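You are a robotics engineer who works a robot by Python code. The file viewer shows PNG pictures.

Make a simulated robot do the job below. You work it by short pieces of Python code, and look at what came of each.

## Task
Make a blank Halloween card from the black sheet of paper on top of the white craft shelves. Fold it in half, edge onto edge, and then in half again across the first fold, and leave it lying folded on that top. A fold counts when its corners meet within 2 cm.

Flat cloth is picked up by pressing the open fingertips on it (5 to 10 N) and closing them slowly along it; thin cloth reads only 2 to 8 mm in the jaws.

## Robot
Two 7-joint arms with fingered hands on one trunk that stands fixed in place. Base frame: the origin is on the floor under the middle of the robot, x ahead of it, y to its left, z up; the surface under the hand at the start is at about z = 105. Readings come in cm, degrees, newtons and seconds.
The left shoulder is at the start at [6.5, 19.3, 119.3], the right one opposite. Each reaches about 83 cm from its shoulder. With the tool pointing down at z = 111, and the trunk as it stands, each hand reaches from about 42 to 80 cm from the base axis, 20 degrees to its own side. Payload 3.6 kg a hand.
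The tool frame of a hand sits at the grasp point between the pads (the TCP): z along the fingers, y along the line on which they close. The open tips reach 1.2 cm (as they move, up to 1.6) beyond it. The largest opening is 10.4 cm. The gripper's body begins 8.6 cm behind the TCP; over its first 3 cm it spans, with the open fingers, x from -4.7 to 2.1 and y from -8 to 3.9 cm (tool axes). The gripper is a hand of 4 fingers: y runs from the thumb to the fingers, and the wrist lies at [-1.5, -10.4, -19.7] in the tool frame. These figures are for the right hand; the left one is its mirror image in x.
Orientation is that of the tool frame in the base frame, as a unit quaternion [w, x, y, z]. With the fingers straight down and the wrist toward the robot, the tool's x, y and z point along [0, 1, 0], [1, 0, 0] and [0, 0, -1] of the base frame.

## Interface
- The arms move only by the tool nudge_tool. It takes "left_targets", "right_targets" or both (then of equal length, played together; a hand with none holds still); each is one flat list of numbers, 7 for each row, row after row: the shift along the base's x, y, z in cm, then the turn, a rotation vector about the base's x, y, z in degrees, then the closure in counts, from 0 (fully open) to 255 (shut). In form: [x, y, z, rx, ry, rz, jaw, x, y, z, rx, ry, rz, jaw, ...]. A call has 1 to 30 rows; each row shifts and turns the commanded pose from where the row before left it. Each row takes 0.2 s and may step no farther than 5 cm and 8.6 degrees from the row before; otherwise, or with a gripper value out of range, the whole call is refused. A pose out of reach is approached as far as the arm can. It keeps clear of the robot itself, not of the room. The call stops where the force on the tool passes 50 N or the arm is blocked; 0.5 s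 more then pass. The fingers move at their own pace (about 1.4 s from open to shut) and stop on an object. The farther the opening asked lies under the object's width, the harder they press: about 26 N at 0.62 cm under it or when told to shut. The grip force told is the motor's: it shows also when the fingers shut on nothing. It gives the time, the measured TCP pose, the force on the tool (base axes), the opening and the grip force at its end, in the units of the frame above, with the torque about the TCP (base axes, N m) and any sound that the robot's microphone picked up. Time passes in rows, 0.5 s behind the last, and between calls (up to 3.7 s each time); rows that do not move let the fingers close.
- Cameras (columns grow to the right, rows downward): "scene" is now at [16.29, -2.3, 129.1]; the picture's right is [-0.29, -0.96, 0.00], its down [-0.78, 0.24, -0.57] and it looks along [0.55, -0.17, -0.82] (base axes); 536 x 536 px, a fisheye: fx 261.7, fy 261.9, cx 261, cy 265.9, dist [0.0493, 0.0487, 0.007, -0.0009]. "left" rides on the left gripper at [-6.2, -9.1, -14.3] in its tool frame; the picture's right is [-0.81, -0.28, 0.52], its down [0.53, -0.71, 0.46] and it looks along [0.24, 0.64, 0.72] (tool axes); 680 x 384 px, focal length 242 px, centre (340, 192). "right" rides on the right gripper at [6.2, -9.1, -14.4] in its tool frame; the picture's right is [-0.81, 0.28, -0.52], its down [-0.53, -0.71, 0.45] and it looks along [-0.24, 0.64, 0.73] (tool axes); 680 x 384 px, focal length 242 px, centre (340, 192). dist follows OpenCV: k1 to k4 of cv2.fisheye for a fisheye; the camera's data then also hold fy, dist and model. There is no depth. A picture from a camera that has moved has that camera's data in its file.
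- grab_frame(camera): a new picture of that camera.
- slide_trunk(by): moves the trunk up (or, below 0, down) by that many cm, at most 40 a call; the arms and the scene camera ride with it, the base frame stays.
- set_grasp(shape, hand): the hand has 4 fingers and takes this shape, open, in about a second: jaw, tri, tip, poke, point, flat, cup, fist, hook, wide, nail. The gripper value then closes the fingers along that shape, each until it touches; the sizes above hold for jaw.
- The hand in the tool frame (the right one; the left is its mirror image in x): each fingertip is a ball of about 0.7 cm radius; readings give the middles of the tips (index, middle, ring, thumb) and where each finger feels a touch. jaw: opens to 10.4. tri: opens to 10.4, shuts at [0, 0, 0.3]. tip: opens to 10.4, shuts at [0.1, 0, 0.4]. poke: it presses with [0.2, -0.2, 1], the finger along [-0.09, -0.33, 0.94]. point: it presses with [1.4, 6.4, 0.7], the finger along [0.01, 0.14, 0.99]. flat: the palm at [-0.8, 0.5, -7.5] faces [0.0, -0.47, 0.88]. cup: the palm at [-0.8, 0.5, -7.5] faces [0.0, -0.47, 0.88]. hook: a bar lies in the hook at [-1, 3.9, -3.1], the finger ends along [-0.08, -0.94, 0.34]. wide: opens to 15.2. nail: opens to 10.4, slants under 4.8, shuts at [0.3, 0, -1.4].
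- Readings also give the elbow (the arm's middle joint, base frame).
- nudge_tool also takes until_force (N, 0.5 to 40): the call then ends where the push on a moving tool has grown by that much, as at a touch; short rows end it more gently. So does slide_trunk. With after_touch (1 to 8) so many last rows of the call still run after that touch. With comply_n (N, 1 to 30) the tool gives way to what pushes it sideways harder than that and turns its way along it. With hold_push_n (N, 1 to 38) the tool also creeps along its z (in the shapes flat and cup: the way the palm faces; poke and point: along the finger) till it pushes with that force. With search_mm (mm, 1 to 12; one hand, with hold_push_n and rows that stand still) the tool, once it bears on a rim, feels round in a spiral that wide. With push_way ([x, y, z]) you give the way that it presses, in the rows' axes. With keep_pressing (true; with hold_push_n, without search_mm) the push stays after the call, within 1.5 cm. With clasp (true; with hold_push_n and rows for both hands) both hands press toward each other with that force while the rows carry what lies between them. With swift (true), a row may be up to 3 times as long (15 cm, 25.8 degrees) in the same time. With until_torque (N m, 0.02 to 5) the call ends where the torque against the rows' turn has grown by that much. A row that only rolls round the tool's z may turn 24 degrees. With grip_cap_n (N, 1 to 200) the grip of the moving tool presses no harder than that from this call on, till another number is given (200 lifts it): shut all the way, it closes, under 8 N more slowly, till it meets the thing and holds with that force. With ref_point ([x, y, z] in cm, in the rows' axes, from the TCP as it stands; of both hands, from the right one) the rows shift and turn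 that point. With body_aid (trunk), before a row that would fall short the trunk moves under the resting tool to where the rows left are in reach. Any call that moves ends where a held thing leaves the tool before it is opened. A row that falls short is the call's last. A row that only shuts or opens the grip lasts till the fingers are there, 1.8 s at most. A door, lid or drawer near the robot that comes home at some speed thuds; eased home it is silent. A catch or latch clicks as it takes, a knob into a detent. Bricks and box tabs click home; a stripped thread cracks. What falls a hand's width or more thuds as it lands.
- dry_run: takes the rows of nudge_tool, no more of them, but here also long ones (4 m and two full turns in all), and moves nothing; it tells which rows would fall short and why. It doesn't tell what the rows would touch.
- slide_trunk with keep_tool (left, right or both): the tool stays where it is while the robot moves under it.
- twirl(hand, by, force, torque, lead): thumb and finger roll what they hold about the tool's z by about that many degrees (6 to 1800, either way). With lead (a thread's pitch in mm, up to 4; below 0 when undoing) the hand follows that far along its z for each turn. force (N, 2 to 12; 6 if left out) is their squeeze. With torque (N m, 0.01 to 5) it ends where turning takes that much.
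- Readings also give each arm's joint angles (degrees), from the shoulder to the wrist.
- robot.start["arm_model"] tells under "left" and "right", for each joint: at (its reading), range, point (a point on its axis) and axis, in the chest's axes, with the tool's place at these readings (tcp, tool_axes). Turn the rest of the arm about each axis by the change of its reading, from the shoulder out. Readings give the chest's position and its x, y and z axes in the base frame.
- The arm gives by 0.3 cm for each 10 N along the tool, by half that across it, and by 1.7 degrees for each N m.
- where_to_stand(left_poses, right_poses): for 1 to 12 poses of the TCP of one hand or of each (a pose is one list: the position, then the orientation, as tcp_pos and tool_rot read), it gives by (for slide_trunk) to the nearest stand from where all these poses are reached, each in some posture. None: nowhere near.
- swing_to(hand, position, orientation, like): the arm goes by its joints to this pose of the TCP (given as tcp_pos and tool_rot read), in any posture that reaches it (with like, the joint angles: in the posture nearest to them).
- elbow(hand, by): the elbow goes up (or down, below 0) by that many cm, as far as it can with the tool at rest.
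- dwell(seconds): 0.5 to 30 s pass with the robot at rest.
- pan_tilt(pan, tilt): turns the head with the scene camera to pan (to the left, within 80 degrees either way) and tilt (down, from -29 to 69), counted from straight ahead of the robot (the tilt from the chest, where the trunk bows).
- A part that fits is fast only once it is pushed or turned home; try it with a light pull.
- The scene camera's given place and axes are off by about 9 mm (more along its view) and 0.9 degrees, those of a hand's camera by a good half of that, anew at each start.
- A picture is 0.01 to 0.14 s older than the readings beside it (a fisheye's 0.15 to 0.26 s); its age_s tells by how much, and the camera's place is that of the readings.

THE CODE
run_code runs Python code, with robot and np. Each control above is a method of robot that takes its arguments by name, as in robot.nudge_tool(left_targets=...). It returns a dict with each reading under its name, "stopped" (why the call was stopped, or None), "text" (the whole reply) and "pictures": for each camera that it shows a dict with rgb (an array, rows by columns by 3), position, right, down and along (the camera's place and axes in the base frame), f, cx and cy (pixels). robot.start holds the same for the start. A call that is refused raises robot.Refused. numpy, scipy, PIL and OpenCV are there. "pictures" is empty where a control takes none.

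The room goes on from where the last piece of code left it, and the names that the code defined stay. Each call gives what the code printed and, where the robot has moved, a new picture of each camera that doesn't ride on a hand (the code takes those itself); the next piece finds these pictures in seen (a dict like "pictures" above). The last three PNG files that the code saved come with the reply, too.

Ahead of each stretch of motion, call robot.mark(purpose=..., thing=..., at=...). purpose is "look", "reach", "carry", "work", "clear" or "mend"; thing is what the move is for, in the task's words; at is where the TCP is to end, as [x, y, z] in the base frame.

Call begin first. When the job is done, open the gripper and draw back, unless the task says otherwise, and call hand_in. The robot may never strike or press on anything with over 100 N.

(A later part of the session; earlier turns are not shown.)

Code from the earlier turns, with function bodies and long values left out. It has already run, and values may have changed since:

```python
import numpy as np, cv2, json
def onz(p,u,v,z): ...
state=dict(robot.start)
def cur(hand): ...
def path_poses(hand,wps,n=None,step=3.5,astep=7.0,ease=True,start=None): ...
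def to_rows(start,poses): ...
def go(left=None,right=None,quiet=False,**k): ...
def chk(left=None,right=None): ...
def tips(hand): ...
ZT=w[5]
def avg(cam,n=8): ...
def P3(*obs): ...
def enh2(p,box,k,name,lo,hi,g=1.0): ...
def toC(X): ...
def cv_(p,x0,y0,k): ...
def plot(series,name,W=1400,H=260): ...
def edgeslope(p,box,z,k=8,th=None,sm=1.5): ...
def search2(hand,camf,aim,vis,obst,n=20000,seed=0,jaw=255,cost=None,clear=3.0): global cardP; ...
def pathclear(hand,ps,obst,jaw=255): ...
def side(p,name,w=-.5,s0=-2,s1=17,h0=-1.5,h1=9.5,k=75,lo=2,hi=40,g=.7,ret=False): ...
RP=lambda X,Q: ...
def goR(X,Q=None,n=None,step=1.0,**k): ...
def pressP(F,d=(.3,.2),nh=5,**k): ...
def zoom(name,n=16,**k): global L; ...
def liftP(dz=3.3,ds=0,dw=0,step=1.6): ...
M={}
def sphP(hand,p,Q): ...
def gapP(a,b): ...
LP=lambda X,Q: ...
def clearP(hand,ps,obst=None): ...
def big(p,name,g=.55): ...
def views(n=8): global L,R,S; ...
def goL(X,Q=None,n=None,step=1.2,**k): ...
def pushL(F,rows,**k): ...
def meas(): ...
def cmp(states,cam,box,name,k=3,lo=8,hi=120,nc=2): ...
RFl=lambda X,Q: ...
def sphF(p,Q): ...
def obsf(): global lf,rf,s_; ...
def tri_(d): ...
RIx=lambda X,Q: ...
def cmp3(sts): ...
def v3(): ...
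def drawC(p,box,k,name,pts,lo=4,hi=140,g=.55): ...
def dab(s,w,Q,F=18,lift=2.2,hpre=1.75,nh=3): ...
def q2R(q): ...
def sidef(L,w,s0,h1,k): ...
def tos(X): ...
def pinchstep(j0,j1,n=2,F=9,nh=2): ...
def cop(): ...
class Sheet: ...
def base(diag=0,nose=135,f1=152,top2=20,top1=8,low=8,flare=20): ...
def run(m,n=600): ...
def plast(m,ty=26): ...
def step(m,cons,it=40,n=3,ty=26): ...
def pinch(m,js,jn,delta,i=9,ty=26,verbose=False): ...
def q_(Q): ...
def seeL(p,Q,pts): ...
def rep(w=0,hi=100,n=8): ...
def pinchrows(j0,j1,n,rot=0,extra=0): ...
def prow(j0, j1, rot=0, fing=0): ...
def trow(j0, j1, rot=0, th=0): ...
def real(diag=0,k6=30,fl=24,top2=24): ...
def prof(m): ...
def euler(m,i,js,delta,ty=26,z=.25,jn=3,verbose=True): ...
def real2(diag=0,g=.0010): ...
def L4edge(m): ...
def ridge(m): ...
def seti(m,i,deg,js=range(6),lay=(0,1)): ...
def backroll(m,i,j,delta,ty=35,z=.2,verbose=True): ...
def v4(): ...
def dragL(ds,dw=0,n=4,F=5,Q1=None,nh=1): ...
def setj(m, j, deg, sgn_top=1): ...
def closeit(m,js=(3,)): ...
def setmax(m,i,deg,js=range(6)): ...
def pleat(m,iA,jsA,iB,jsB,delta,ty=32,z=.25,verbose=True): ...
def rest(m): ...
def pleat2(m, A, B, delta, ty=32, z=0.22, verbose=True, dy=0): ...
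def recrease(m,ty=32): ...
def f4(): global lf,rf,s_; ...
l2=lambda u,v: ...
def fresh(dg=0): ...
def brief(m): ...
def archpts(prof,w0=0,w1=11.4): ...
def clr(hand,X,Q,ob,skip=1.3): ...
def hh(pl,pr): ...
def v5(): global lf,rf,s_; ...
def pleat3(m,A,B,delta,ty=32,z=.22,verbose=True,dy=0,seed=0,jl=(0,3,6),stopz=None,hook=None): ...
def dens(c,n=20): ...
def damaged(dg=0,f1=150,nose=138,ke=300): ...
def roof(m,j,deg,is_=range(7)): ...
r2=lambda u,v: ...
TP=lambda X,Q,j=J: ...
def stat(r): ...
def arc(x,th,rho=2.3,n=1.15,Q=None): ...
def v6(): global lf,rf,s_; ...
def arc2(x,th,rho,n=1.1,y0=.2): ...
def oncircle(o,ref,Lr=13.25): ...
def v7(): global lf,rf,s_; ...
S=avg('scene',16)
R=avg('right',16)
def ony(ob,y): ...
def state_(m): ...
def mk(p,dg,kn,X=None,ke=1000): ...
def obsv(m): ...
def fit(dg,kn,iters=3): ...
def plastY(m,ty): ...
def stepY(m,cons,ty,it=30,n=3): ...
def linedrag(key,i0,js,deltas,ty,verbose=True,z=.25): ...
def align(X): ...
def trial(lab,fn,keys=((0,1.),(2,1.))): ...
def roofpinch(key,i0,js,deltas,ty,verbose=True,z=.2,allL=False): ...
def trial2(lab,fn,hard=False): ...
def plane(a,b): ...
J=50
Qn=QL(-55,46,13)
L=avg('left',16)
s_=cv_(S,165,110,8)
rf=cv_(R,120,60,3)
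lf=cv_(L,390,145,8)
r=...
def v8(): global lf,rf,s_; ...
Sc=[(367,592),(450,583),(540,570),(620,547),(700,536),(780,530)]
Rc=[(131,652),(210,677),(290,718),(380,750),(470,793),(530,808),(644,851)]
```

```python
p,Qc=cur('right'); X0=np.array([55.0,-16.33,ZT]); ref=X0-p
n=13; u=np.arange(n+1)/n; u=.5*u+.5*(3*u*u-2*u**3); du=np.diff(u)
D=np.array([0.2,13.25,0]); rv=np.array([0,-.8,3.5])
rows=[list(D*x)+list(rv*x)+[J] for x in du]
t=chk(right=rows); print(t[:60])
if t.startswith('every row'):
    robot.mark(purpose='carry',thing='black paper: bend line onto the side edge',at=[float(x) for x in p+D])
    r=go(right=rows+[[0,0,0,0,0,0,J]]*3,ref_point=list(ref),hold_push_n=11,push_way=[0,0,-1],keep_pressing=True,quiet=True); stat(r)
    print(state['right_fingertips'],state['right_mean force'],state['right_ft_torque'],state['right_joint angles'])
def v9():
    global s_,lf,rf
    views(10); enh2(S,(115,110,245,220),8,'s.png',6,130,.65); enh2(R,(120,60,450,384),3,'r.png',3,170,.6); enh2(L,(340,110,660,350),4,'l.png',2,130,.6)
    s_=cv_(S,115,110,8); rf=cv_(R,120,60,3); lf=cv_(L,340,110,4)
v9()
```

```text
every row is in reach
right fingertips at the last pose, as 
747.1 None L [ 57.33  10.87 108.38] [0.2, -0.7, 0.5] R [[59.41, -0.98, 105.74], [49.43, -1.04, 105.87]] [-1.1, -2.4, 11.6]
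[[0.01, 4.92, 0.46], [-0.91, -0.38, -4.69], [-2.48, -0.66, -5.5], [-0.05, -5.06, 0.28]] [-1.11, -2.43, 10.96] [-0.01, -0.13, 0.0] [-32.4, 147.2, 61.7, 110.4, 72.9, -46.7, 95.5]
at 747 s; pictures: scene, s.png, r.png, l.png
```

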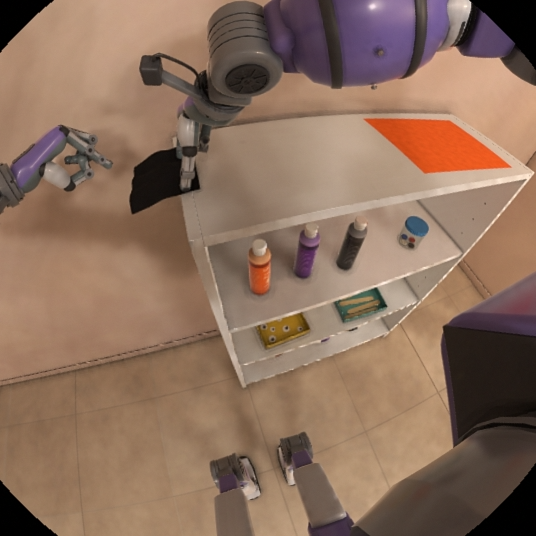

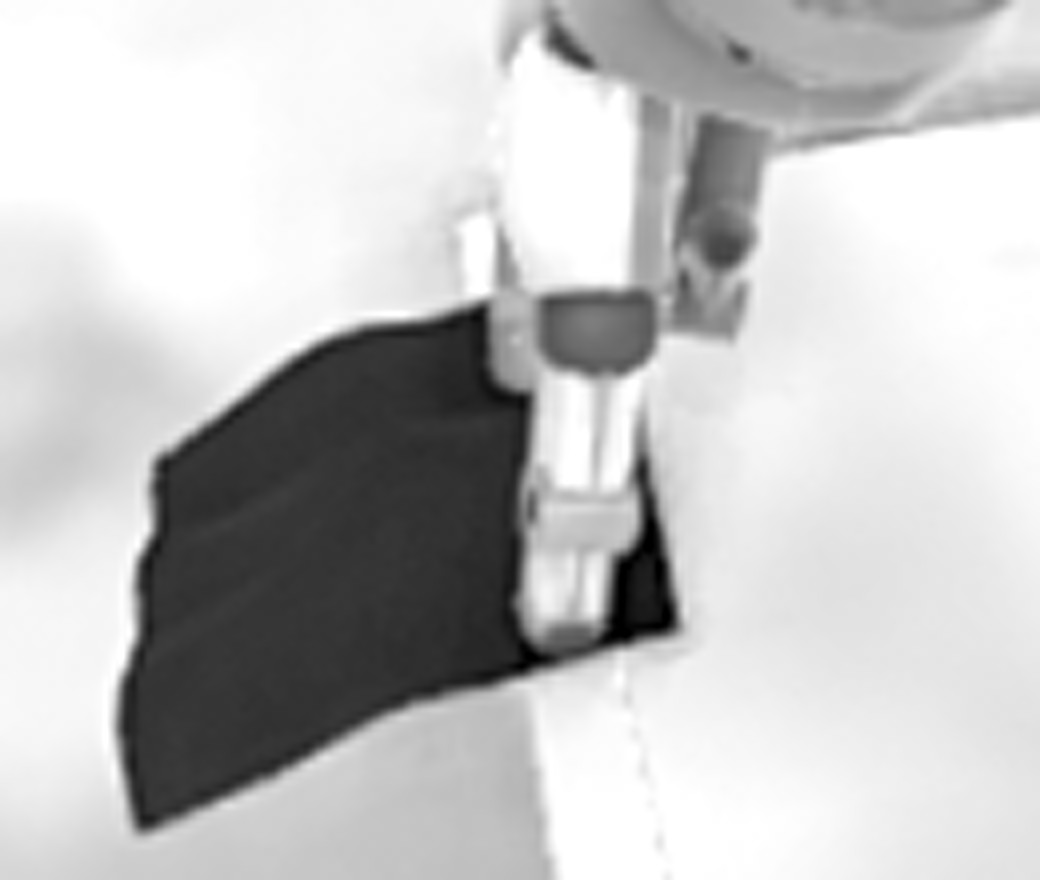

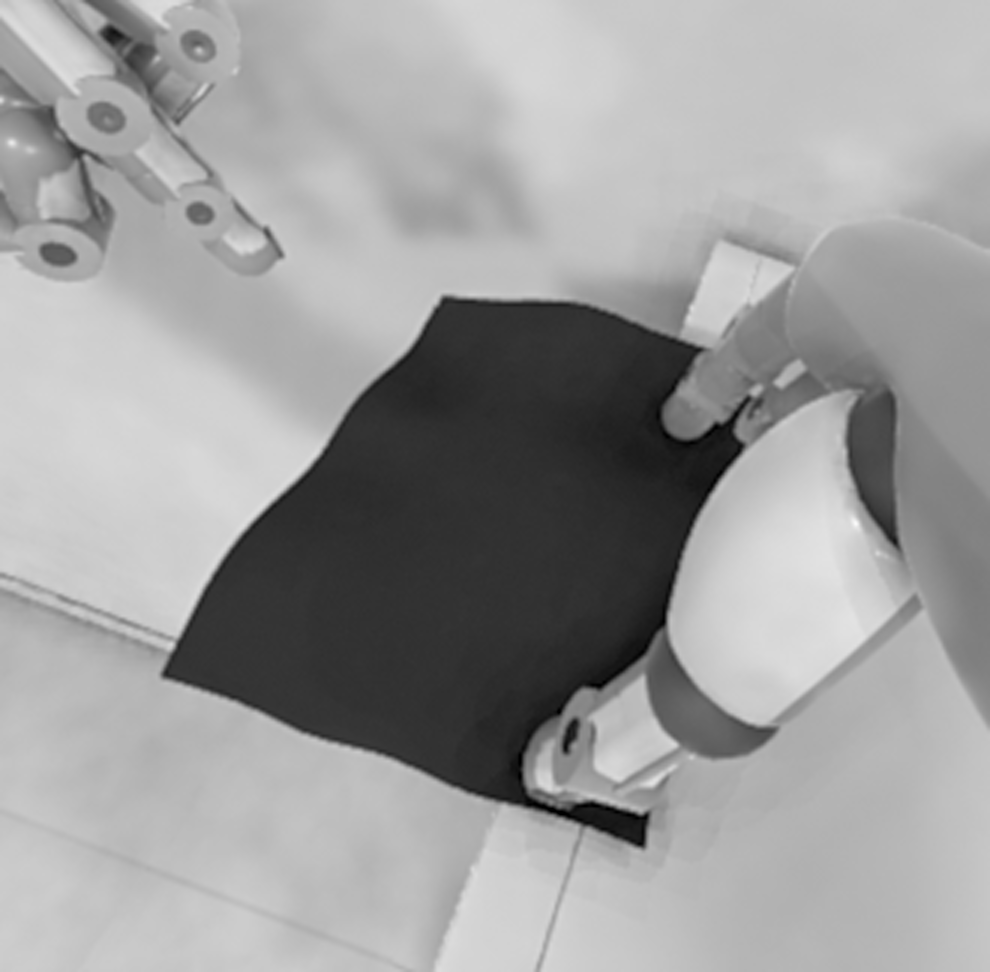

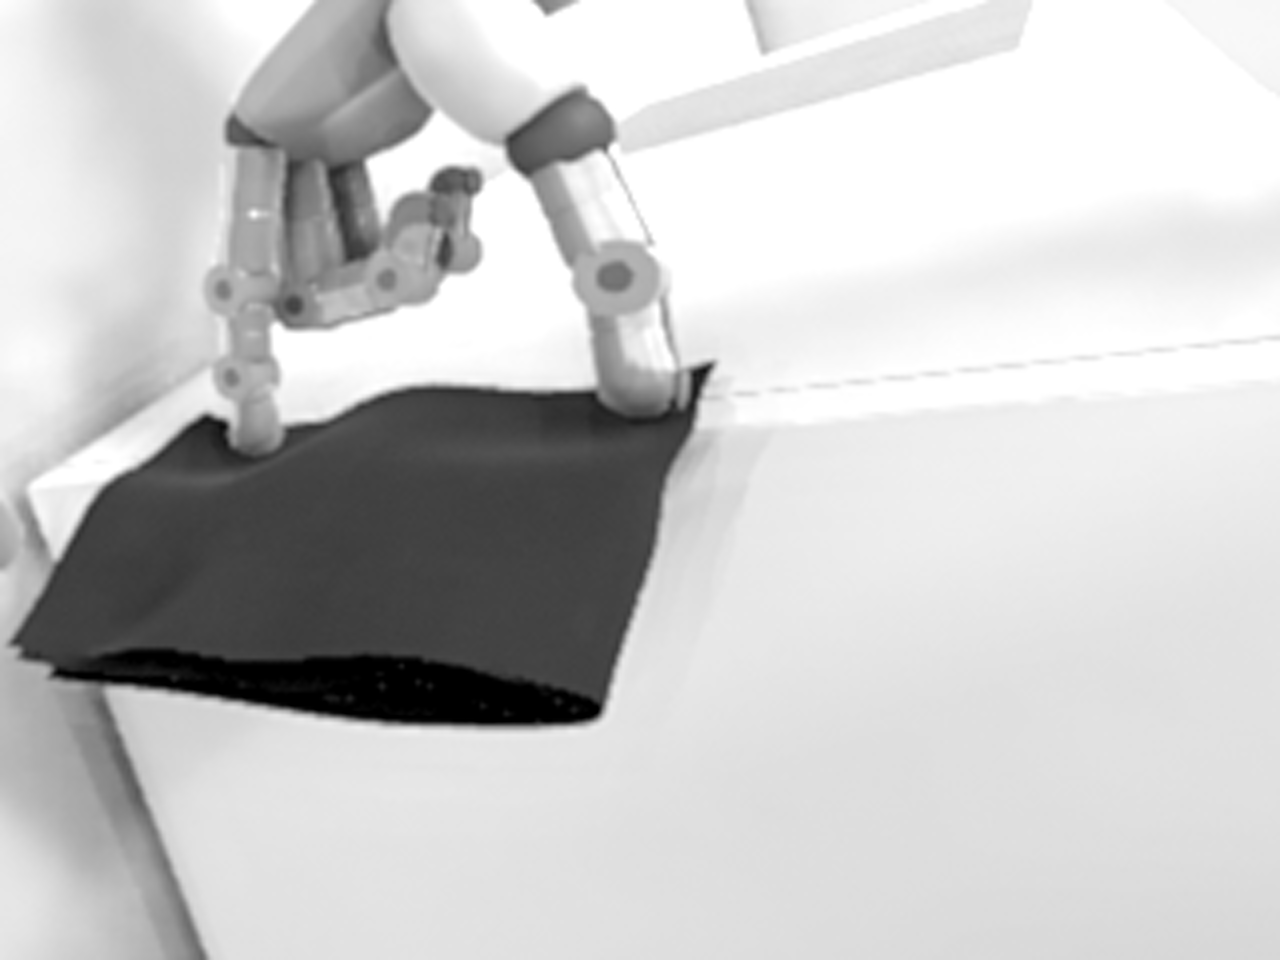

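```python
tri_({'c4':(s_(157,458),rf(442,295),lf(9,643)),'nl':(s_(140,833),rf(161,675),lf(600,713)),'nr':(s_(681,631),rf(647,849),lf(717,359))})
print('edge R',[onz(*o,ZT).round(2).tolist() for o in (rf(718,241),rf(682,335),rf(499,806),rf(437,960))],'seam',[onz(*o,ZT).round(2).tolist() for o in (rf(761,256),rf(582,826),rf(538,970))])
print('edge S',[onz(*o,ZT).round(2).tolist() for o in (s_(527,682),s_(555,870))],'seam',[onz(*o,ZT).round(2).tolist() for o in (s_(623,680),s_(668,870))])
print('nr on R',[onz(*rf(647,849),ZT+h).round(2).tolist() for h in (.1,.25,.4)],'ridge S',[onz(*o,ZT+.15).round(2).tolist() for o in (s_(681,631),s_(645,445))])
Sc=[(140,833),(270,772),(340,738),(400,704),(470,686),(530,669),(610,645)]
Rc=[(161,675),(230,698),(310,737),(390,757),(470,793),(530,806),(580,822),(647,849)]
for q in Sc:
    best=min(((sum(P3(s_(*q),rf(*u))[1]),tuple(u)) for u in dens(Rc,15)))
    X,e=P3(s_(*q),rf(*best[1])); print(q,np.round(best[1]),(X-[0,0,ZT]).round(2),e)
print('hump',[(ony(lf(415,386),y)-[0,0,ZT]).round(2).tolist() for y in (-3,-1,.7)])
Sc=[(157,458),(260,388),(345,330),(420,320),(485,302)]
Rc=[(442,295),(510,301),(585,304),(640,328),(700,348)]
for q in Sc:
    best=min(((sum(P3(s_(*q),rf(*u))[1]),tuple(u)) for u in dens(Rc,15)))
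    X,e=P3(s_(*q),rf(*best[1])); print(q,np.round(best[1]),(X-[0,0,ZT]).round(2),e)
```

```text
c4 [ 62.17   8.07 103.89] [  0.66 -13.38  -0.88] [0.1, 0.13, 0.11]
nl [ 48.71   8.05 103.67] [ 14.1  -12.49  -1.11] [0.09, 0.12, 0.1]
nr [ 48.58  -3.07 105.21] [13.51 -1.38  0.44] [0.05, 0.12, 0.12]
edge R [[68.8, -0.06, 104.77], [63.22, -0.06, 104.77], [48.34, -0.01, 104.77], [45.7, 0.04, 104.77]] seam [[68.82, -1.84, 104.77], [48.53, -1.77, 104.77], [46.08, -1.78, 104.77]]
edge S [[48.69, -0.01, 104.77], [43.34, 0.04, 104.77]] seam [[48.05, -1.77, 104.77], [42.65, -1.83, 104.77]]
nr on R [[48.53, -3.18, 104.87], [48.51, -3.16, 105.02], [48.48, -3.14, 105.17]] ridge S [[48.92, -3.03, 104.92], [55.77, -3.24, 104.92]]
(140, 833) [166. 677.] [48.6   7.95 -1.04] [0.02, 0.02]
(270, 772) [278. 721.] [48.44  5.07 -0.35] [0.02, 0.02]
(340, 738) [337. 744.] [48.36  3.6   0.06] [0.0, 0.0]
(400, 704) [395. 759.] [48.4   2.31  0.43] [0.02, 0.02]
(470, 686) [454. 786.] [48.32  0.98  0.5 ] [0.01, 0.01]
(530, 669) [506. 801.] [48.39 -0.13  0.49] [0.02, 0.02]
(610, 645) [580. 822.] [48.49 -1.68  0.52] [0.01, 0.01]
hump [[55.57, -3.0, 0.85], [54.54, -1.0, 1.48], [53.66, 0.7, 2.02]]
(157, 458) [447. 295.] [61.96  7.9  -0.75] [0.02, 0.02]
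(260, 388) [525. 302.] [61.78  5.05  0.44] [0.0, 0.0]
(345, 330) [592. 307.] [61.53  2.78  1.47] [0.02, 0.02]
(420, 320) [644. 329.] [61.64  1.08  1.21] [0.0, 0.0]
(485, 302) [692. 345.] [61.59 -0.48  1.32] [0.03, 0.03]
at 747 s; pictures: none, as the robot has not moved
```

```python
robot.mark(purpose='work',thing='black paper: hold it shut',at=[float(x) for x in cur('right')[0]])
r=go(right=[[0,0,-.12,0,0,0,J]]*2+[[0,0,0,0,0,0,J]]*2,hold_push_n=21,push_way=[0,0,-1],keep_pressing=True,quiet=True); stat(r)
print(state['right_fingertips'],state['right_mean force'],state['right_ft_torque'])
def arc3(x,th,rho,n=.88,y0=.75,z0=.15):
    t=np.radians(th); return LP([x,y0+rho*np.cos(t)+n*np.sin(t),ZT+z0-rho*np.sin(t)+n*np.cos(t)],Qn)
wl=[LP([55.2,6.0,108.2],Qn),LP([54.3,3.9,107.2],Qn),arc3(54.2,5,2.8,1.0),arc3(54.0,28,2.6),arc3(53.6,52,2.35)]
sl,pl=path_poses('left',wl,step=1.2); rl=to_rows(sl,pl); print([hh(a,cur('right')) for a in pl]); t=chk(left=rl); print(len(rl),t[:40])
if t.startswith('every row') and r['stopped'] is None:
    robot.mark(purpose='work',thing='black paper: curve the card so that it stays shut',at=[float(x) for x in wl[-1][0]])
    r=go(left=rl,quiet=True); stat(r); print(state['right_ft_torque']); v9()
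```

```text
748.5 None L [ 57.3   10.86 108.37] [0.8, -0.1, 0.3] R [[59.42, -1.01, 105.69], [49.58, -0.9, 105.89]] [0.9, -3.4, 22.3]
[[0.01, 4.92, 0.46], [-0.91, -0.38, -4.69], [-2.48, -0.66, -5.5], [0.14, -4.92, 0.33]] [0.43, -3.5, 21.6] [-0.02, 0.3, 0.07]
[9.8, 9.0, 8.2, 7.3, 6.3, 5.4, 4.3, 3.3, 2.8, 2.6, 2.6, 2.6, 2.6]
13 every row is in reach
left fingertips at
752.2 None L [ 53.69   3.01 103.7 ] [-0.8, 1.8, -0.4] R [[59.44, -0.94, 105.69], [49.53, -0.97, 105.88]] [-0.2, -2.3, 21.6]
[-0.02, 0.31, -0.02]
at 752 s; pictures: scene, s.png, r.png, l.png
```

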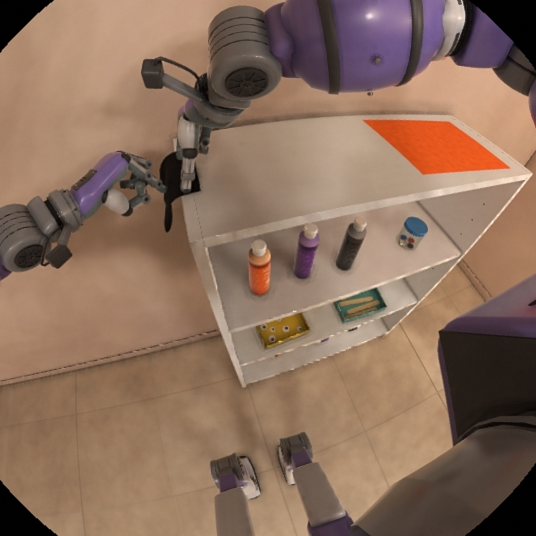

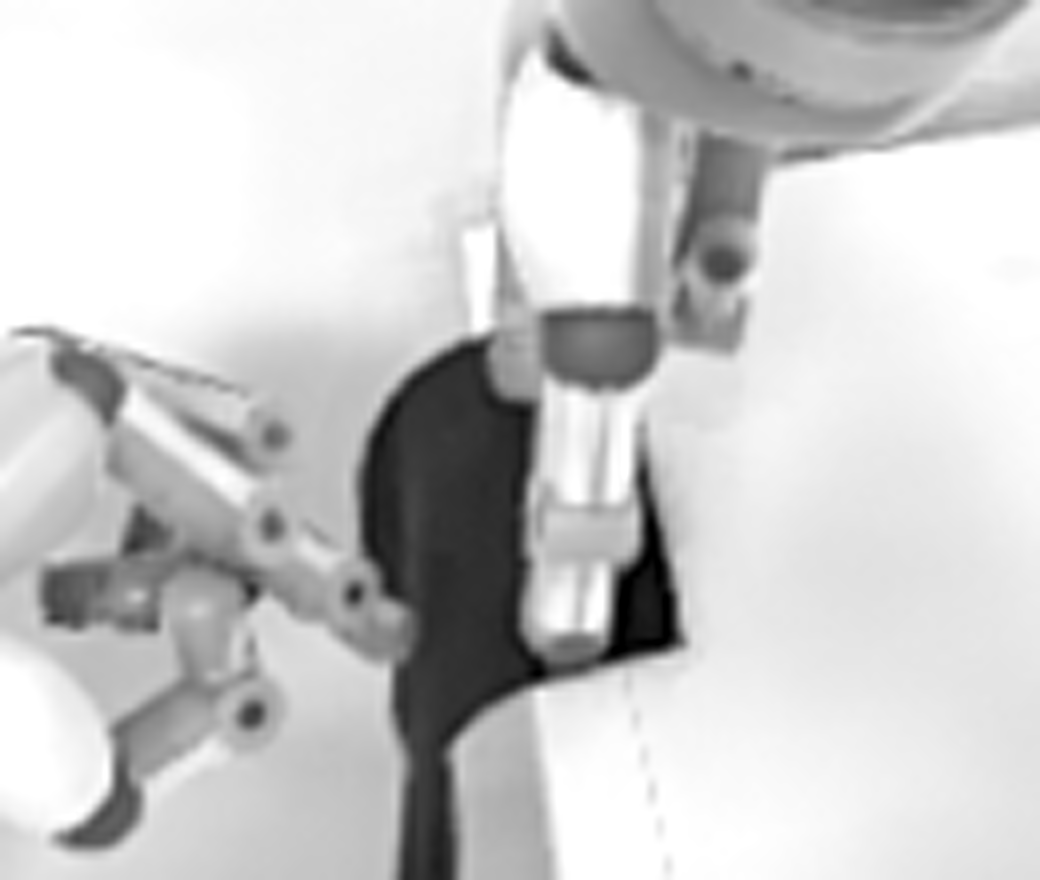

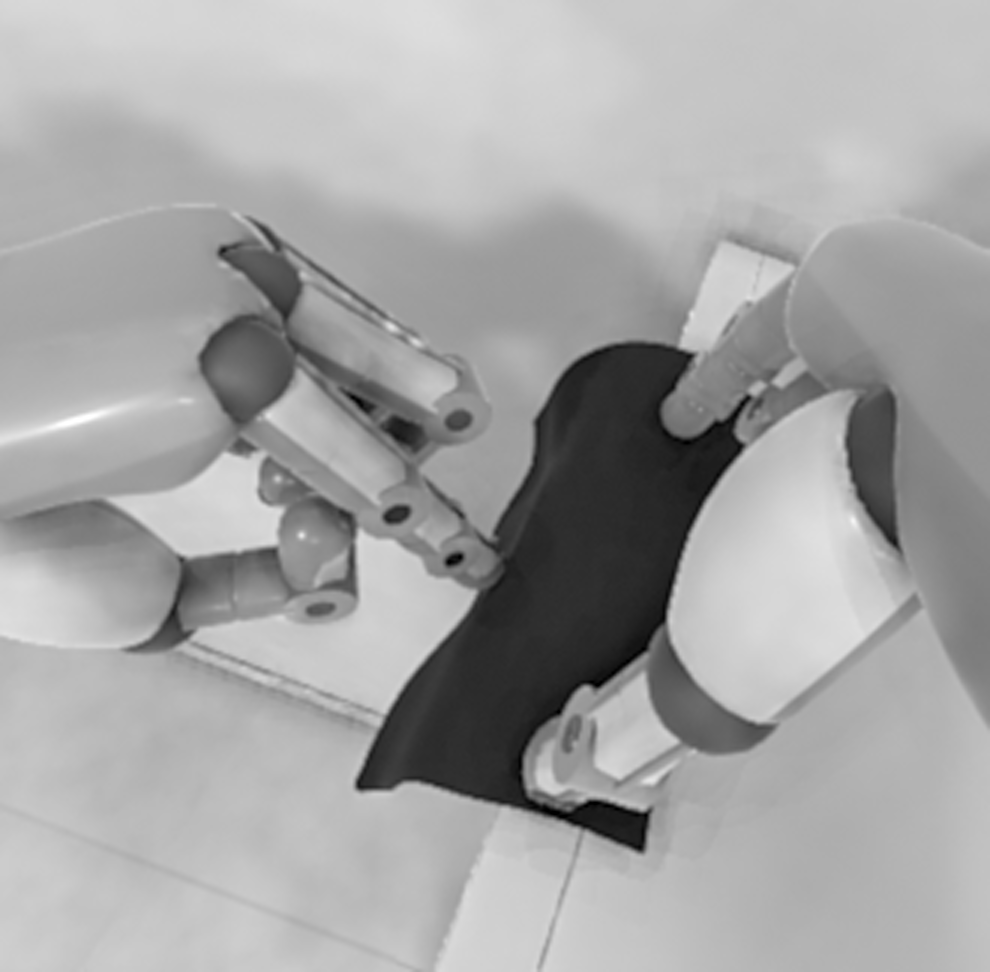

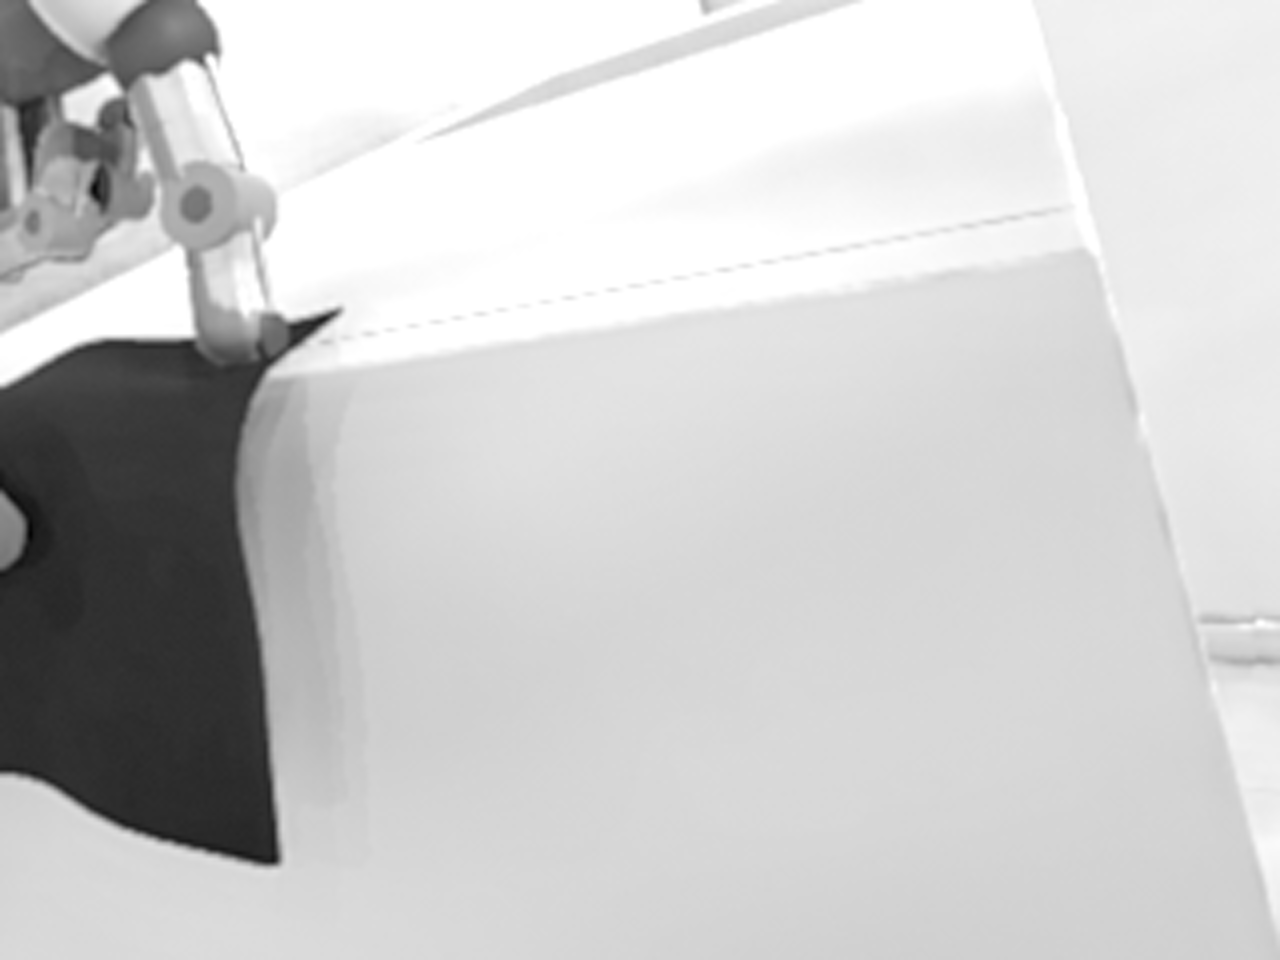

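```python
wl=[arc3(52.2,70,2.15),arc3(50.5,86,2.0),arc3(50.0,98,1.95)]
sl,pl=path_poses('left',wl,step=.8); rl=to_rows(sl,pl); t=chk(left=rl); print(len(rl),t[:40],min(hh(a,cur('right')) for a in pl))
def v10():
    global s_,lf,rf
    views(10); enh2(S,(135,120,225,260),7,'s.png',6,130,.65); enh2(R,(200,130,400,384),4,'r.png',3,150,.6); enh2(L,(220,130,520,384),4,'l.png',2,110,.6)
    s_=cv_(S,135,120,7); rf=cv_(R,200,130,4); lf=cv_(L,220,130,4)
if t.startswith('every row'):
    robot.mark(purpose='work',thing='black paper: curve the card so that it stays shut',at=[float(x) for x in wl[-1][0]])
    r=go(left=rl,quiet=True); stat(r)
    if r['stopped'] is None:
        r=go(left=[[0,-.15,0,0,0,0,0]]+[[0]*7]*3,hold_push_n=5,push_way=[0,-1,0],keep_pressing=True,quiet=True); stat(r)
    print(state['right_ft_torque']); v10()
```

```text
8 every row is in reach
left fingertips at 2.6
754.5 None L [ 50.76   1.13 102.87] [7.5, 2.3, -0.5] R [[59.16, -0.85, 105.85], [49.28, -0.99, 105.81]] [-3.3, -2.3, 22.5]
755.8 None L [ 50.43   1.19 102.69] [10.5, 2.5, 1.0] R [[59.13, -0.81, 105.63], [49.31, -1.01, 105.66]] [-4.8, -2.7, 23.9]
[-0.02, 0.26, 0.23]
at 756 s; pictures: scene, s.png, r.png, l.png
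```

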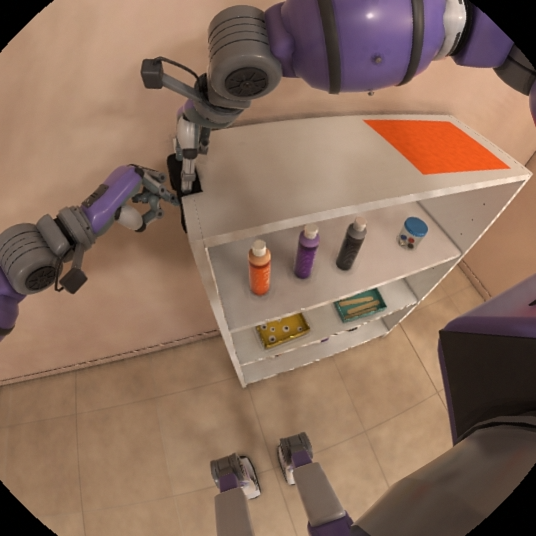

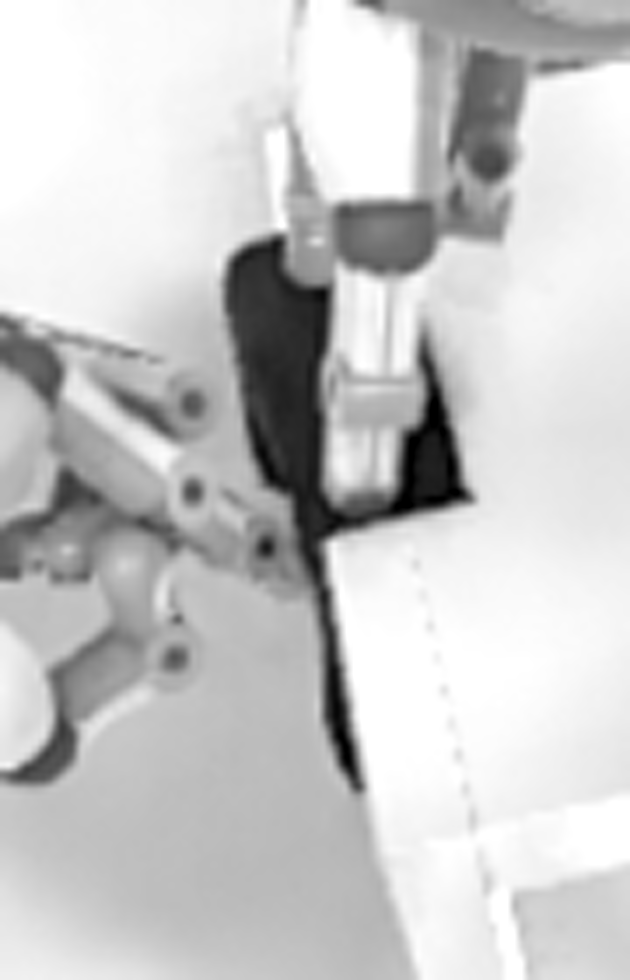

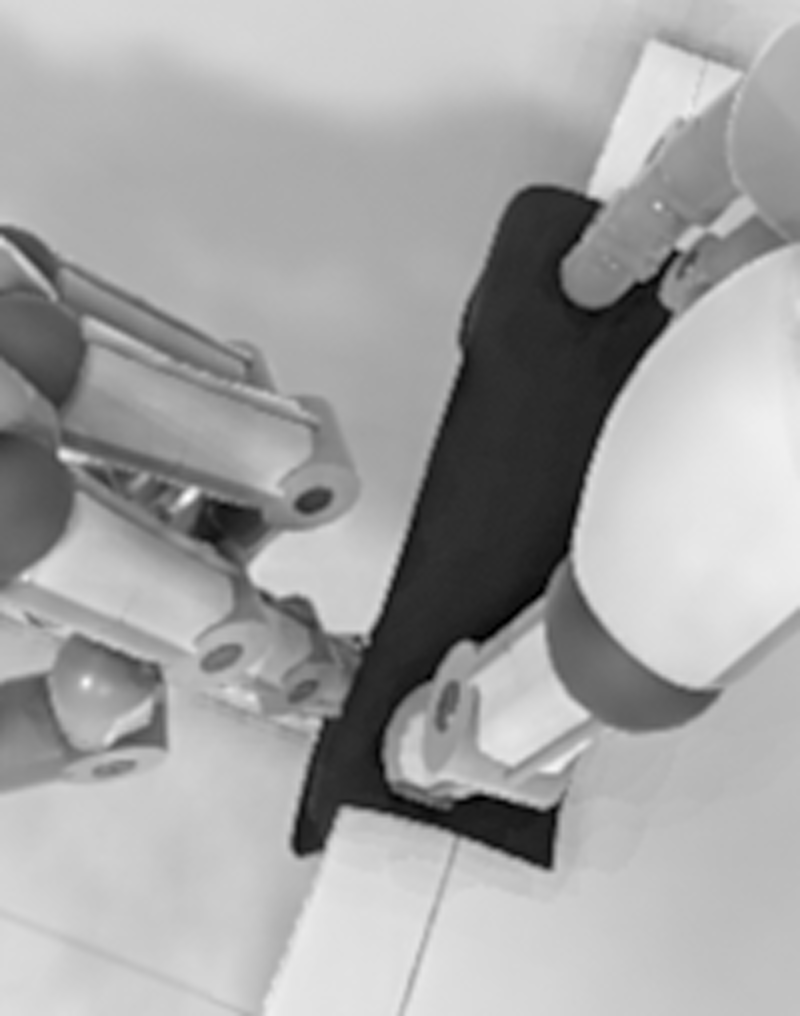

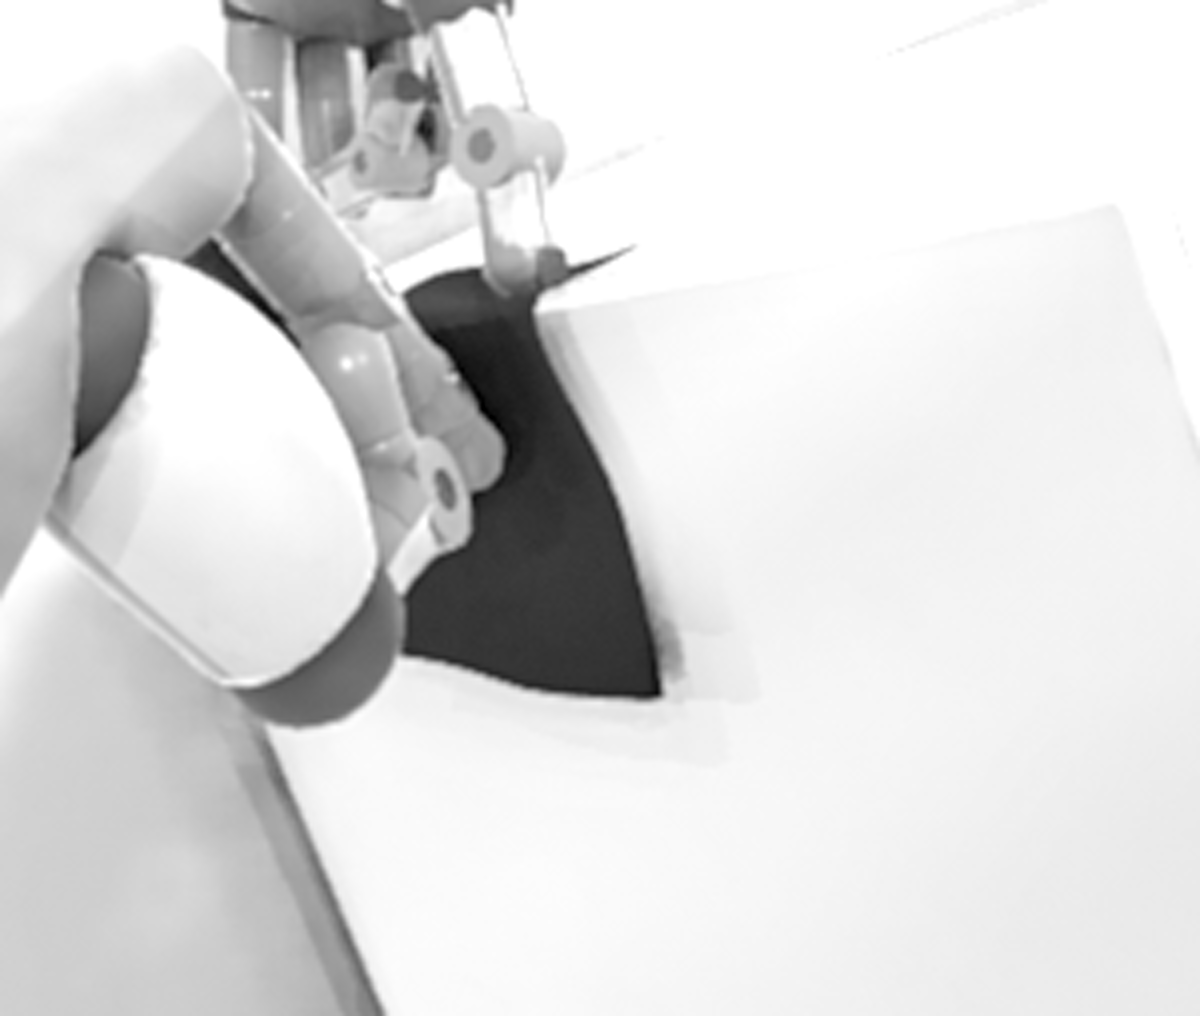

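```python
print(state['text'])
enh2(R,(255,250,345,360),9,'r.png',3,130,.6); big(L,'l.png'); enh2(S,(120,150,210,250),9,'s.png',6,170,.7)
print(L['position'])
```

```text
time: 755.8
left_tcp_pos: [50.48, 1.53, 102.83]
left_tool_rot: [0.404, 0.858, 0.318, 0.019]
left_contact_force: [10.5, 2.5, 1.0]
left_mean force: [10.54, 2.91, 1.66]
left_still pressing with: 5
left_ft_torque: [0.01, -0.05, 0.14]
left_finger_gap: 0.0
left_grip_force: 0.3
left_shape: poke
left_fingertips: [[-0.2, 0.03, 0.31], [0.83, -0.29, -4.66], [2.46, -0.65, -5.53], [-0.59, -0.36, -4.04]]
left_joint angles: [83.2, 57.1, -71.0, 119.0, -129.4, 7.4, -147.1]
left_elbow: [23.37, 43.71, 109.42]
right_tcp_pos: [54.34, -0.99, 105.99]
right_tool_rot: [-0.126, 0.695, 0.697, 0.124]
right_contact_force: [-4.8, -2.7, 23.9]
right_mean force: [-4.53, -2.87, 22.09]
right_still pressing with: 21
right_ft_torque: [-0.02, 0.26, 0.23]
right_finger_gap: 8.33
right_grip_force: 0.0
right_shape: tip
right_fingertips: [[0.03, 4.79, 0.38], [-0.91, -0.38, -4.69], [-2.48, -0.66, -5.5], [-0.12, -5.03, 0.32]]
right_touch: [-, -, -, [-0.77, -5.53, 1.0]]
right_joint angles: [-35.4, 146.3, 64.4, 110.2, 72.1, -48.2, 94.1]
right_elbow: [31.45, -34.28, 130.91]
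left joints allow a turn about the tool's z of: [0.0, -360.0]
trunk travel left (down, up): [-42.0, 11.6]
chest position: [4.48, -0.06, 120.04]
chest axes: [[0.8971, 0.0, -0.4418], [0.0, 1.0, 0.0], [0.4418, 0.0, 0.8971]]
head pan, tilt: [-16.8, 54.9]
[ 35.73  12.08 107.96]
at 756 s; pictures: r.png, l.png, s.png
```

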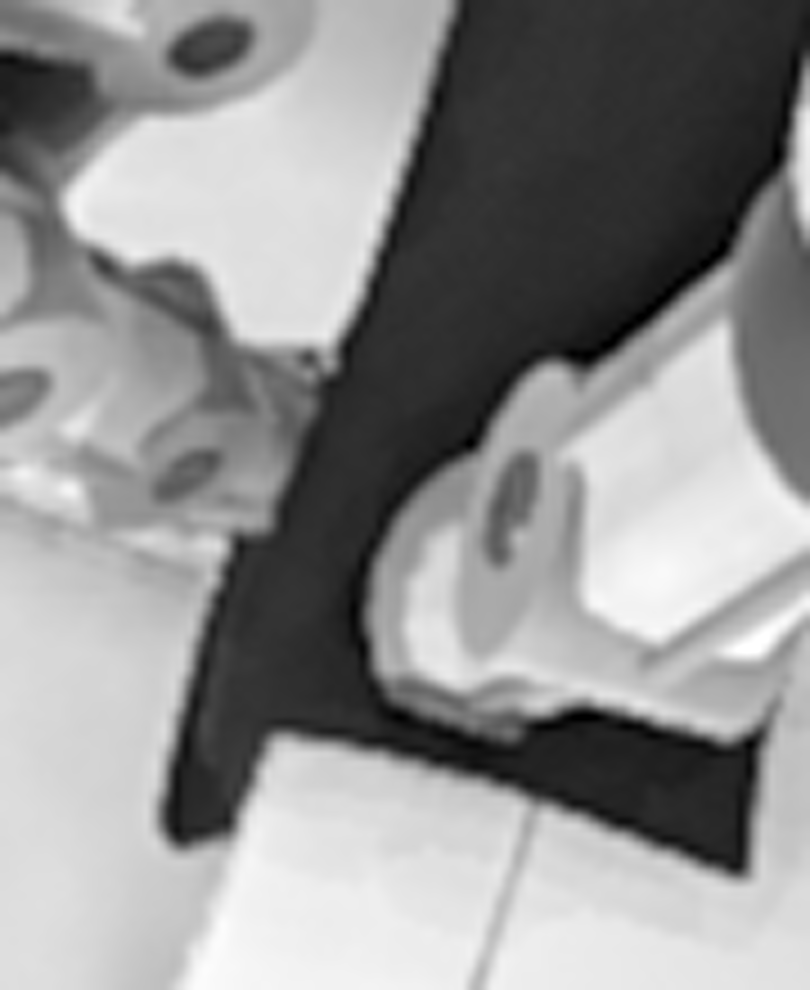

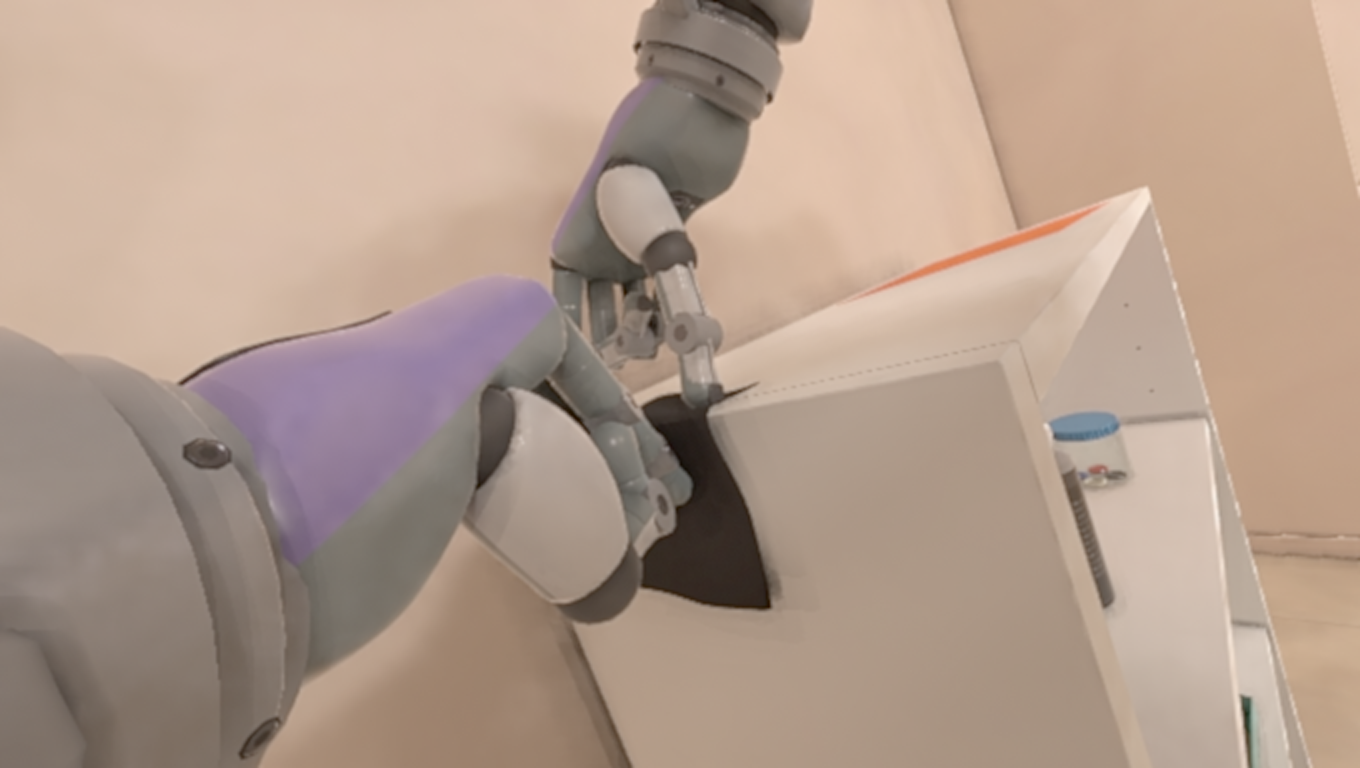

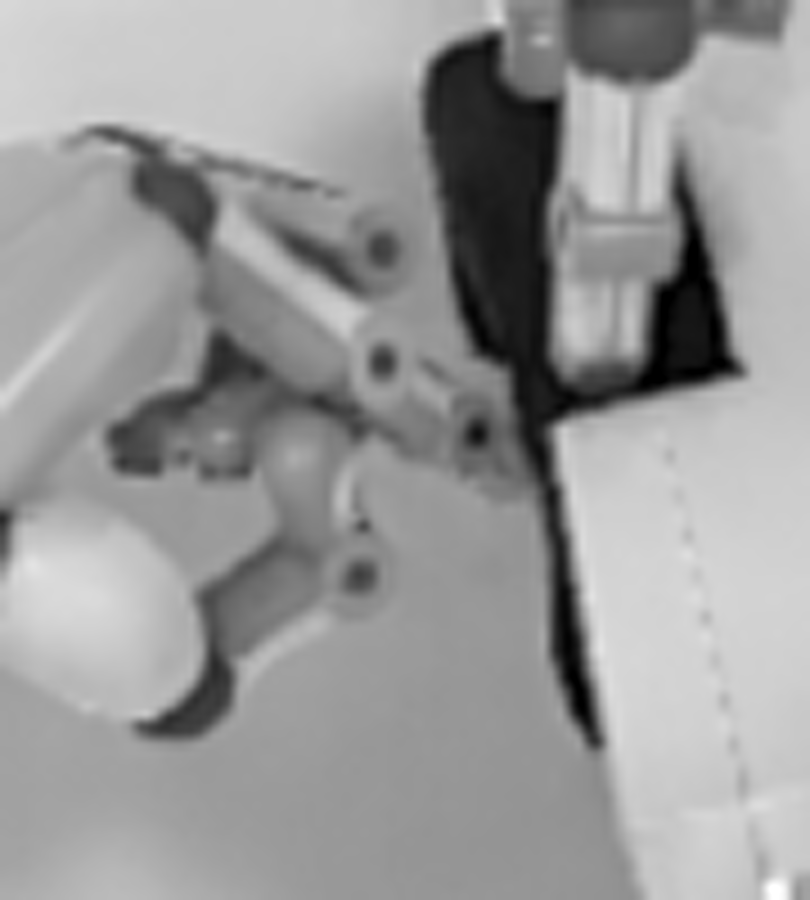

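```python
print('hinge',[onz(*rf(*q),ZT+.2).round(2).tolist() for q in ((338,720),(367,650),(400,560),(430,460),(462,362),(480,275),(505,207))])
print('edge',[onz(*rf(*q),ZT).round(2).tolist() for q in ((649,40),(590,190),(338,808),(262,1010))])
print('nr',P3(rf(553,870),s_(476,499),lf(637,245)))
print('nl',P3(rf(293,852),s_(360,793),lf(662,695)))
print('nose edge in L',[(ony(lf(*q),y)-[0,0,ZT]).round(2).tolist() for q,y in (((537,305),.4),((560,380),.4),((605,475),.3),((628,540),.4),((662,695),.2))])
```

```text
hinge [[49.11, 0.67, 104.97], [50.26, 0.68, 104.97], [51.88, 0.76, 104.97], [53.9, 0.98, 104.97], [56.21, 1.18, 104.97], [58.5, 1.61, 104.97], [60.66, 1.75, 104.97]]
edge [[68.93, 0.01, 104.77], [62.35, 0.02, 104.77], [48.01, 0.15, 104.77], [45.46, 0.1, 104.77]]
nr (array([ 48.3 ,  -3.26, 105.14]), [0.08, 0.08, 0.13])
nl (array([47.98,  0.92, 97.75]), [0.05, 0.08, 0.06])
nose edge in L [[48.03, 0.4, 0.41], [48.15, 0.4, -1.02], [48.03, 0.3, -2.94], [47.96, 0.4, -4.17], [48.8, 0.2, -7.61]]
at 756 s; pictures: none, as the robot has not moved
```

```python
p,Qc=cur('left')
robot.mark(purpose='work',thing='black paper: set the bend against the side',at=[float(x) for x in p+[11.0,0,0]])
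r=go(left=[[.5,0,0,0,0,0,0]]+[[.7,0,0,0,0,0,0]]*4,hold_push_n=4,push_way=[0,-1,0],keep_pressing=True,quiet=True); stat(r); print(state['left_ft_torque'],state['right_ft_torque']); v10()
```

```text
757.4 None L [ 52.63   1.08 102.48] [-2.1, 2.6, -0.1] R [[59.47, -0.83, 105.74], [49.59, -0.82, 105.94]] [-1.5, -2.4, 20.3]
[0.01, 0.0, -0.04] [-0.01, 0.21, 0.09]
at 758 s; pictures: scene, s.png, r.png, l.png
```

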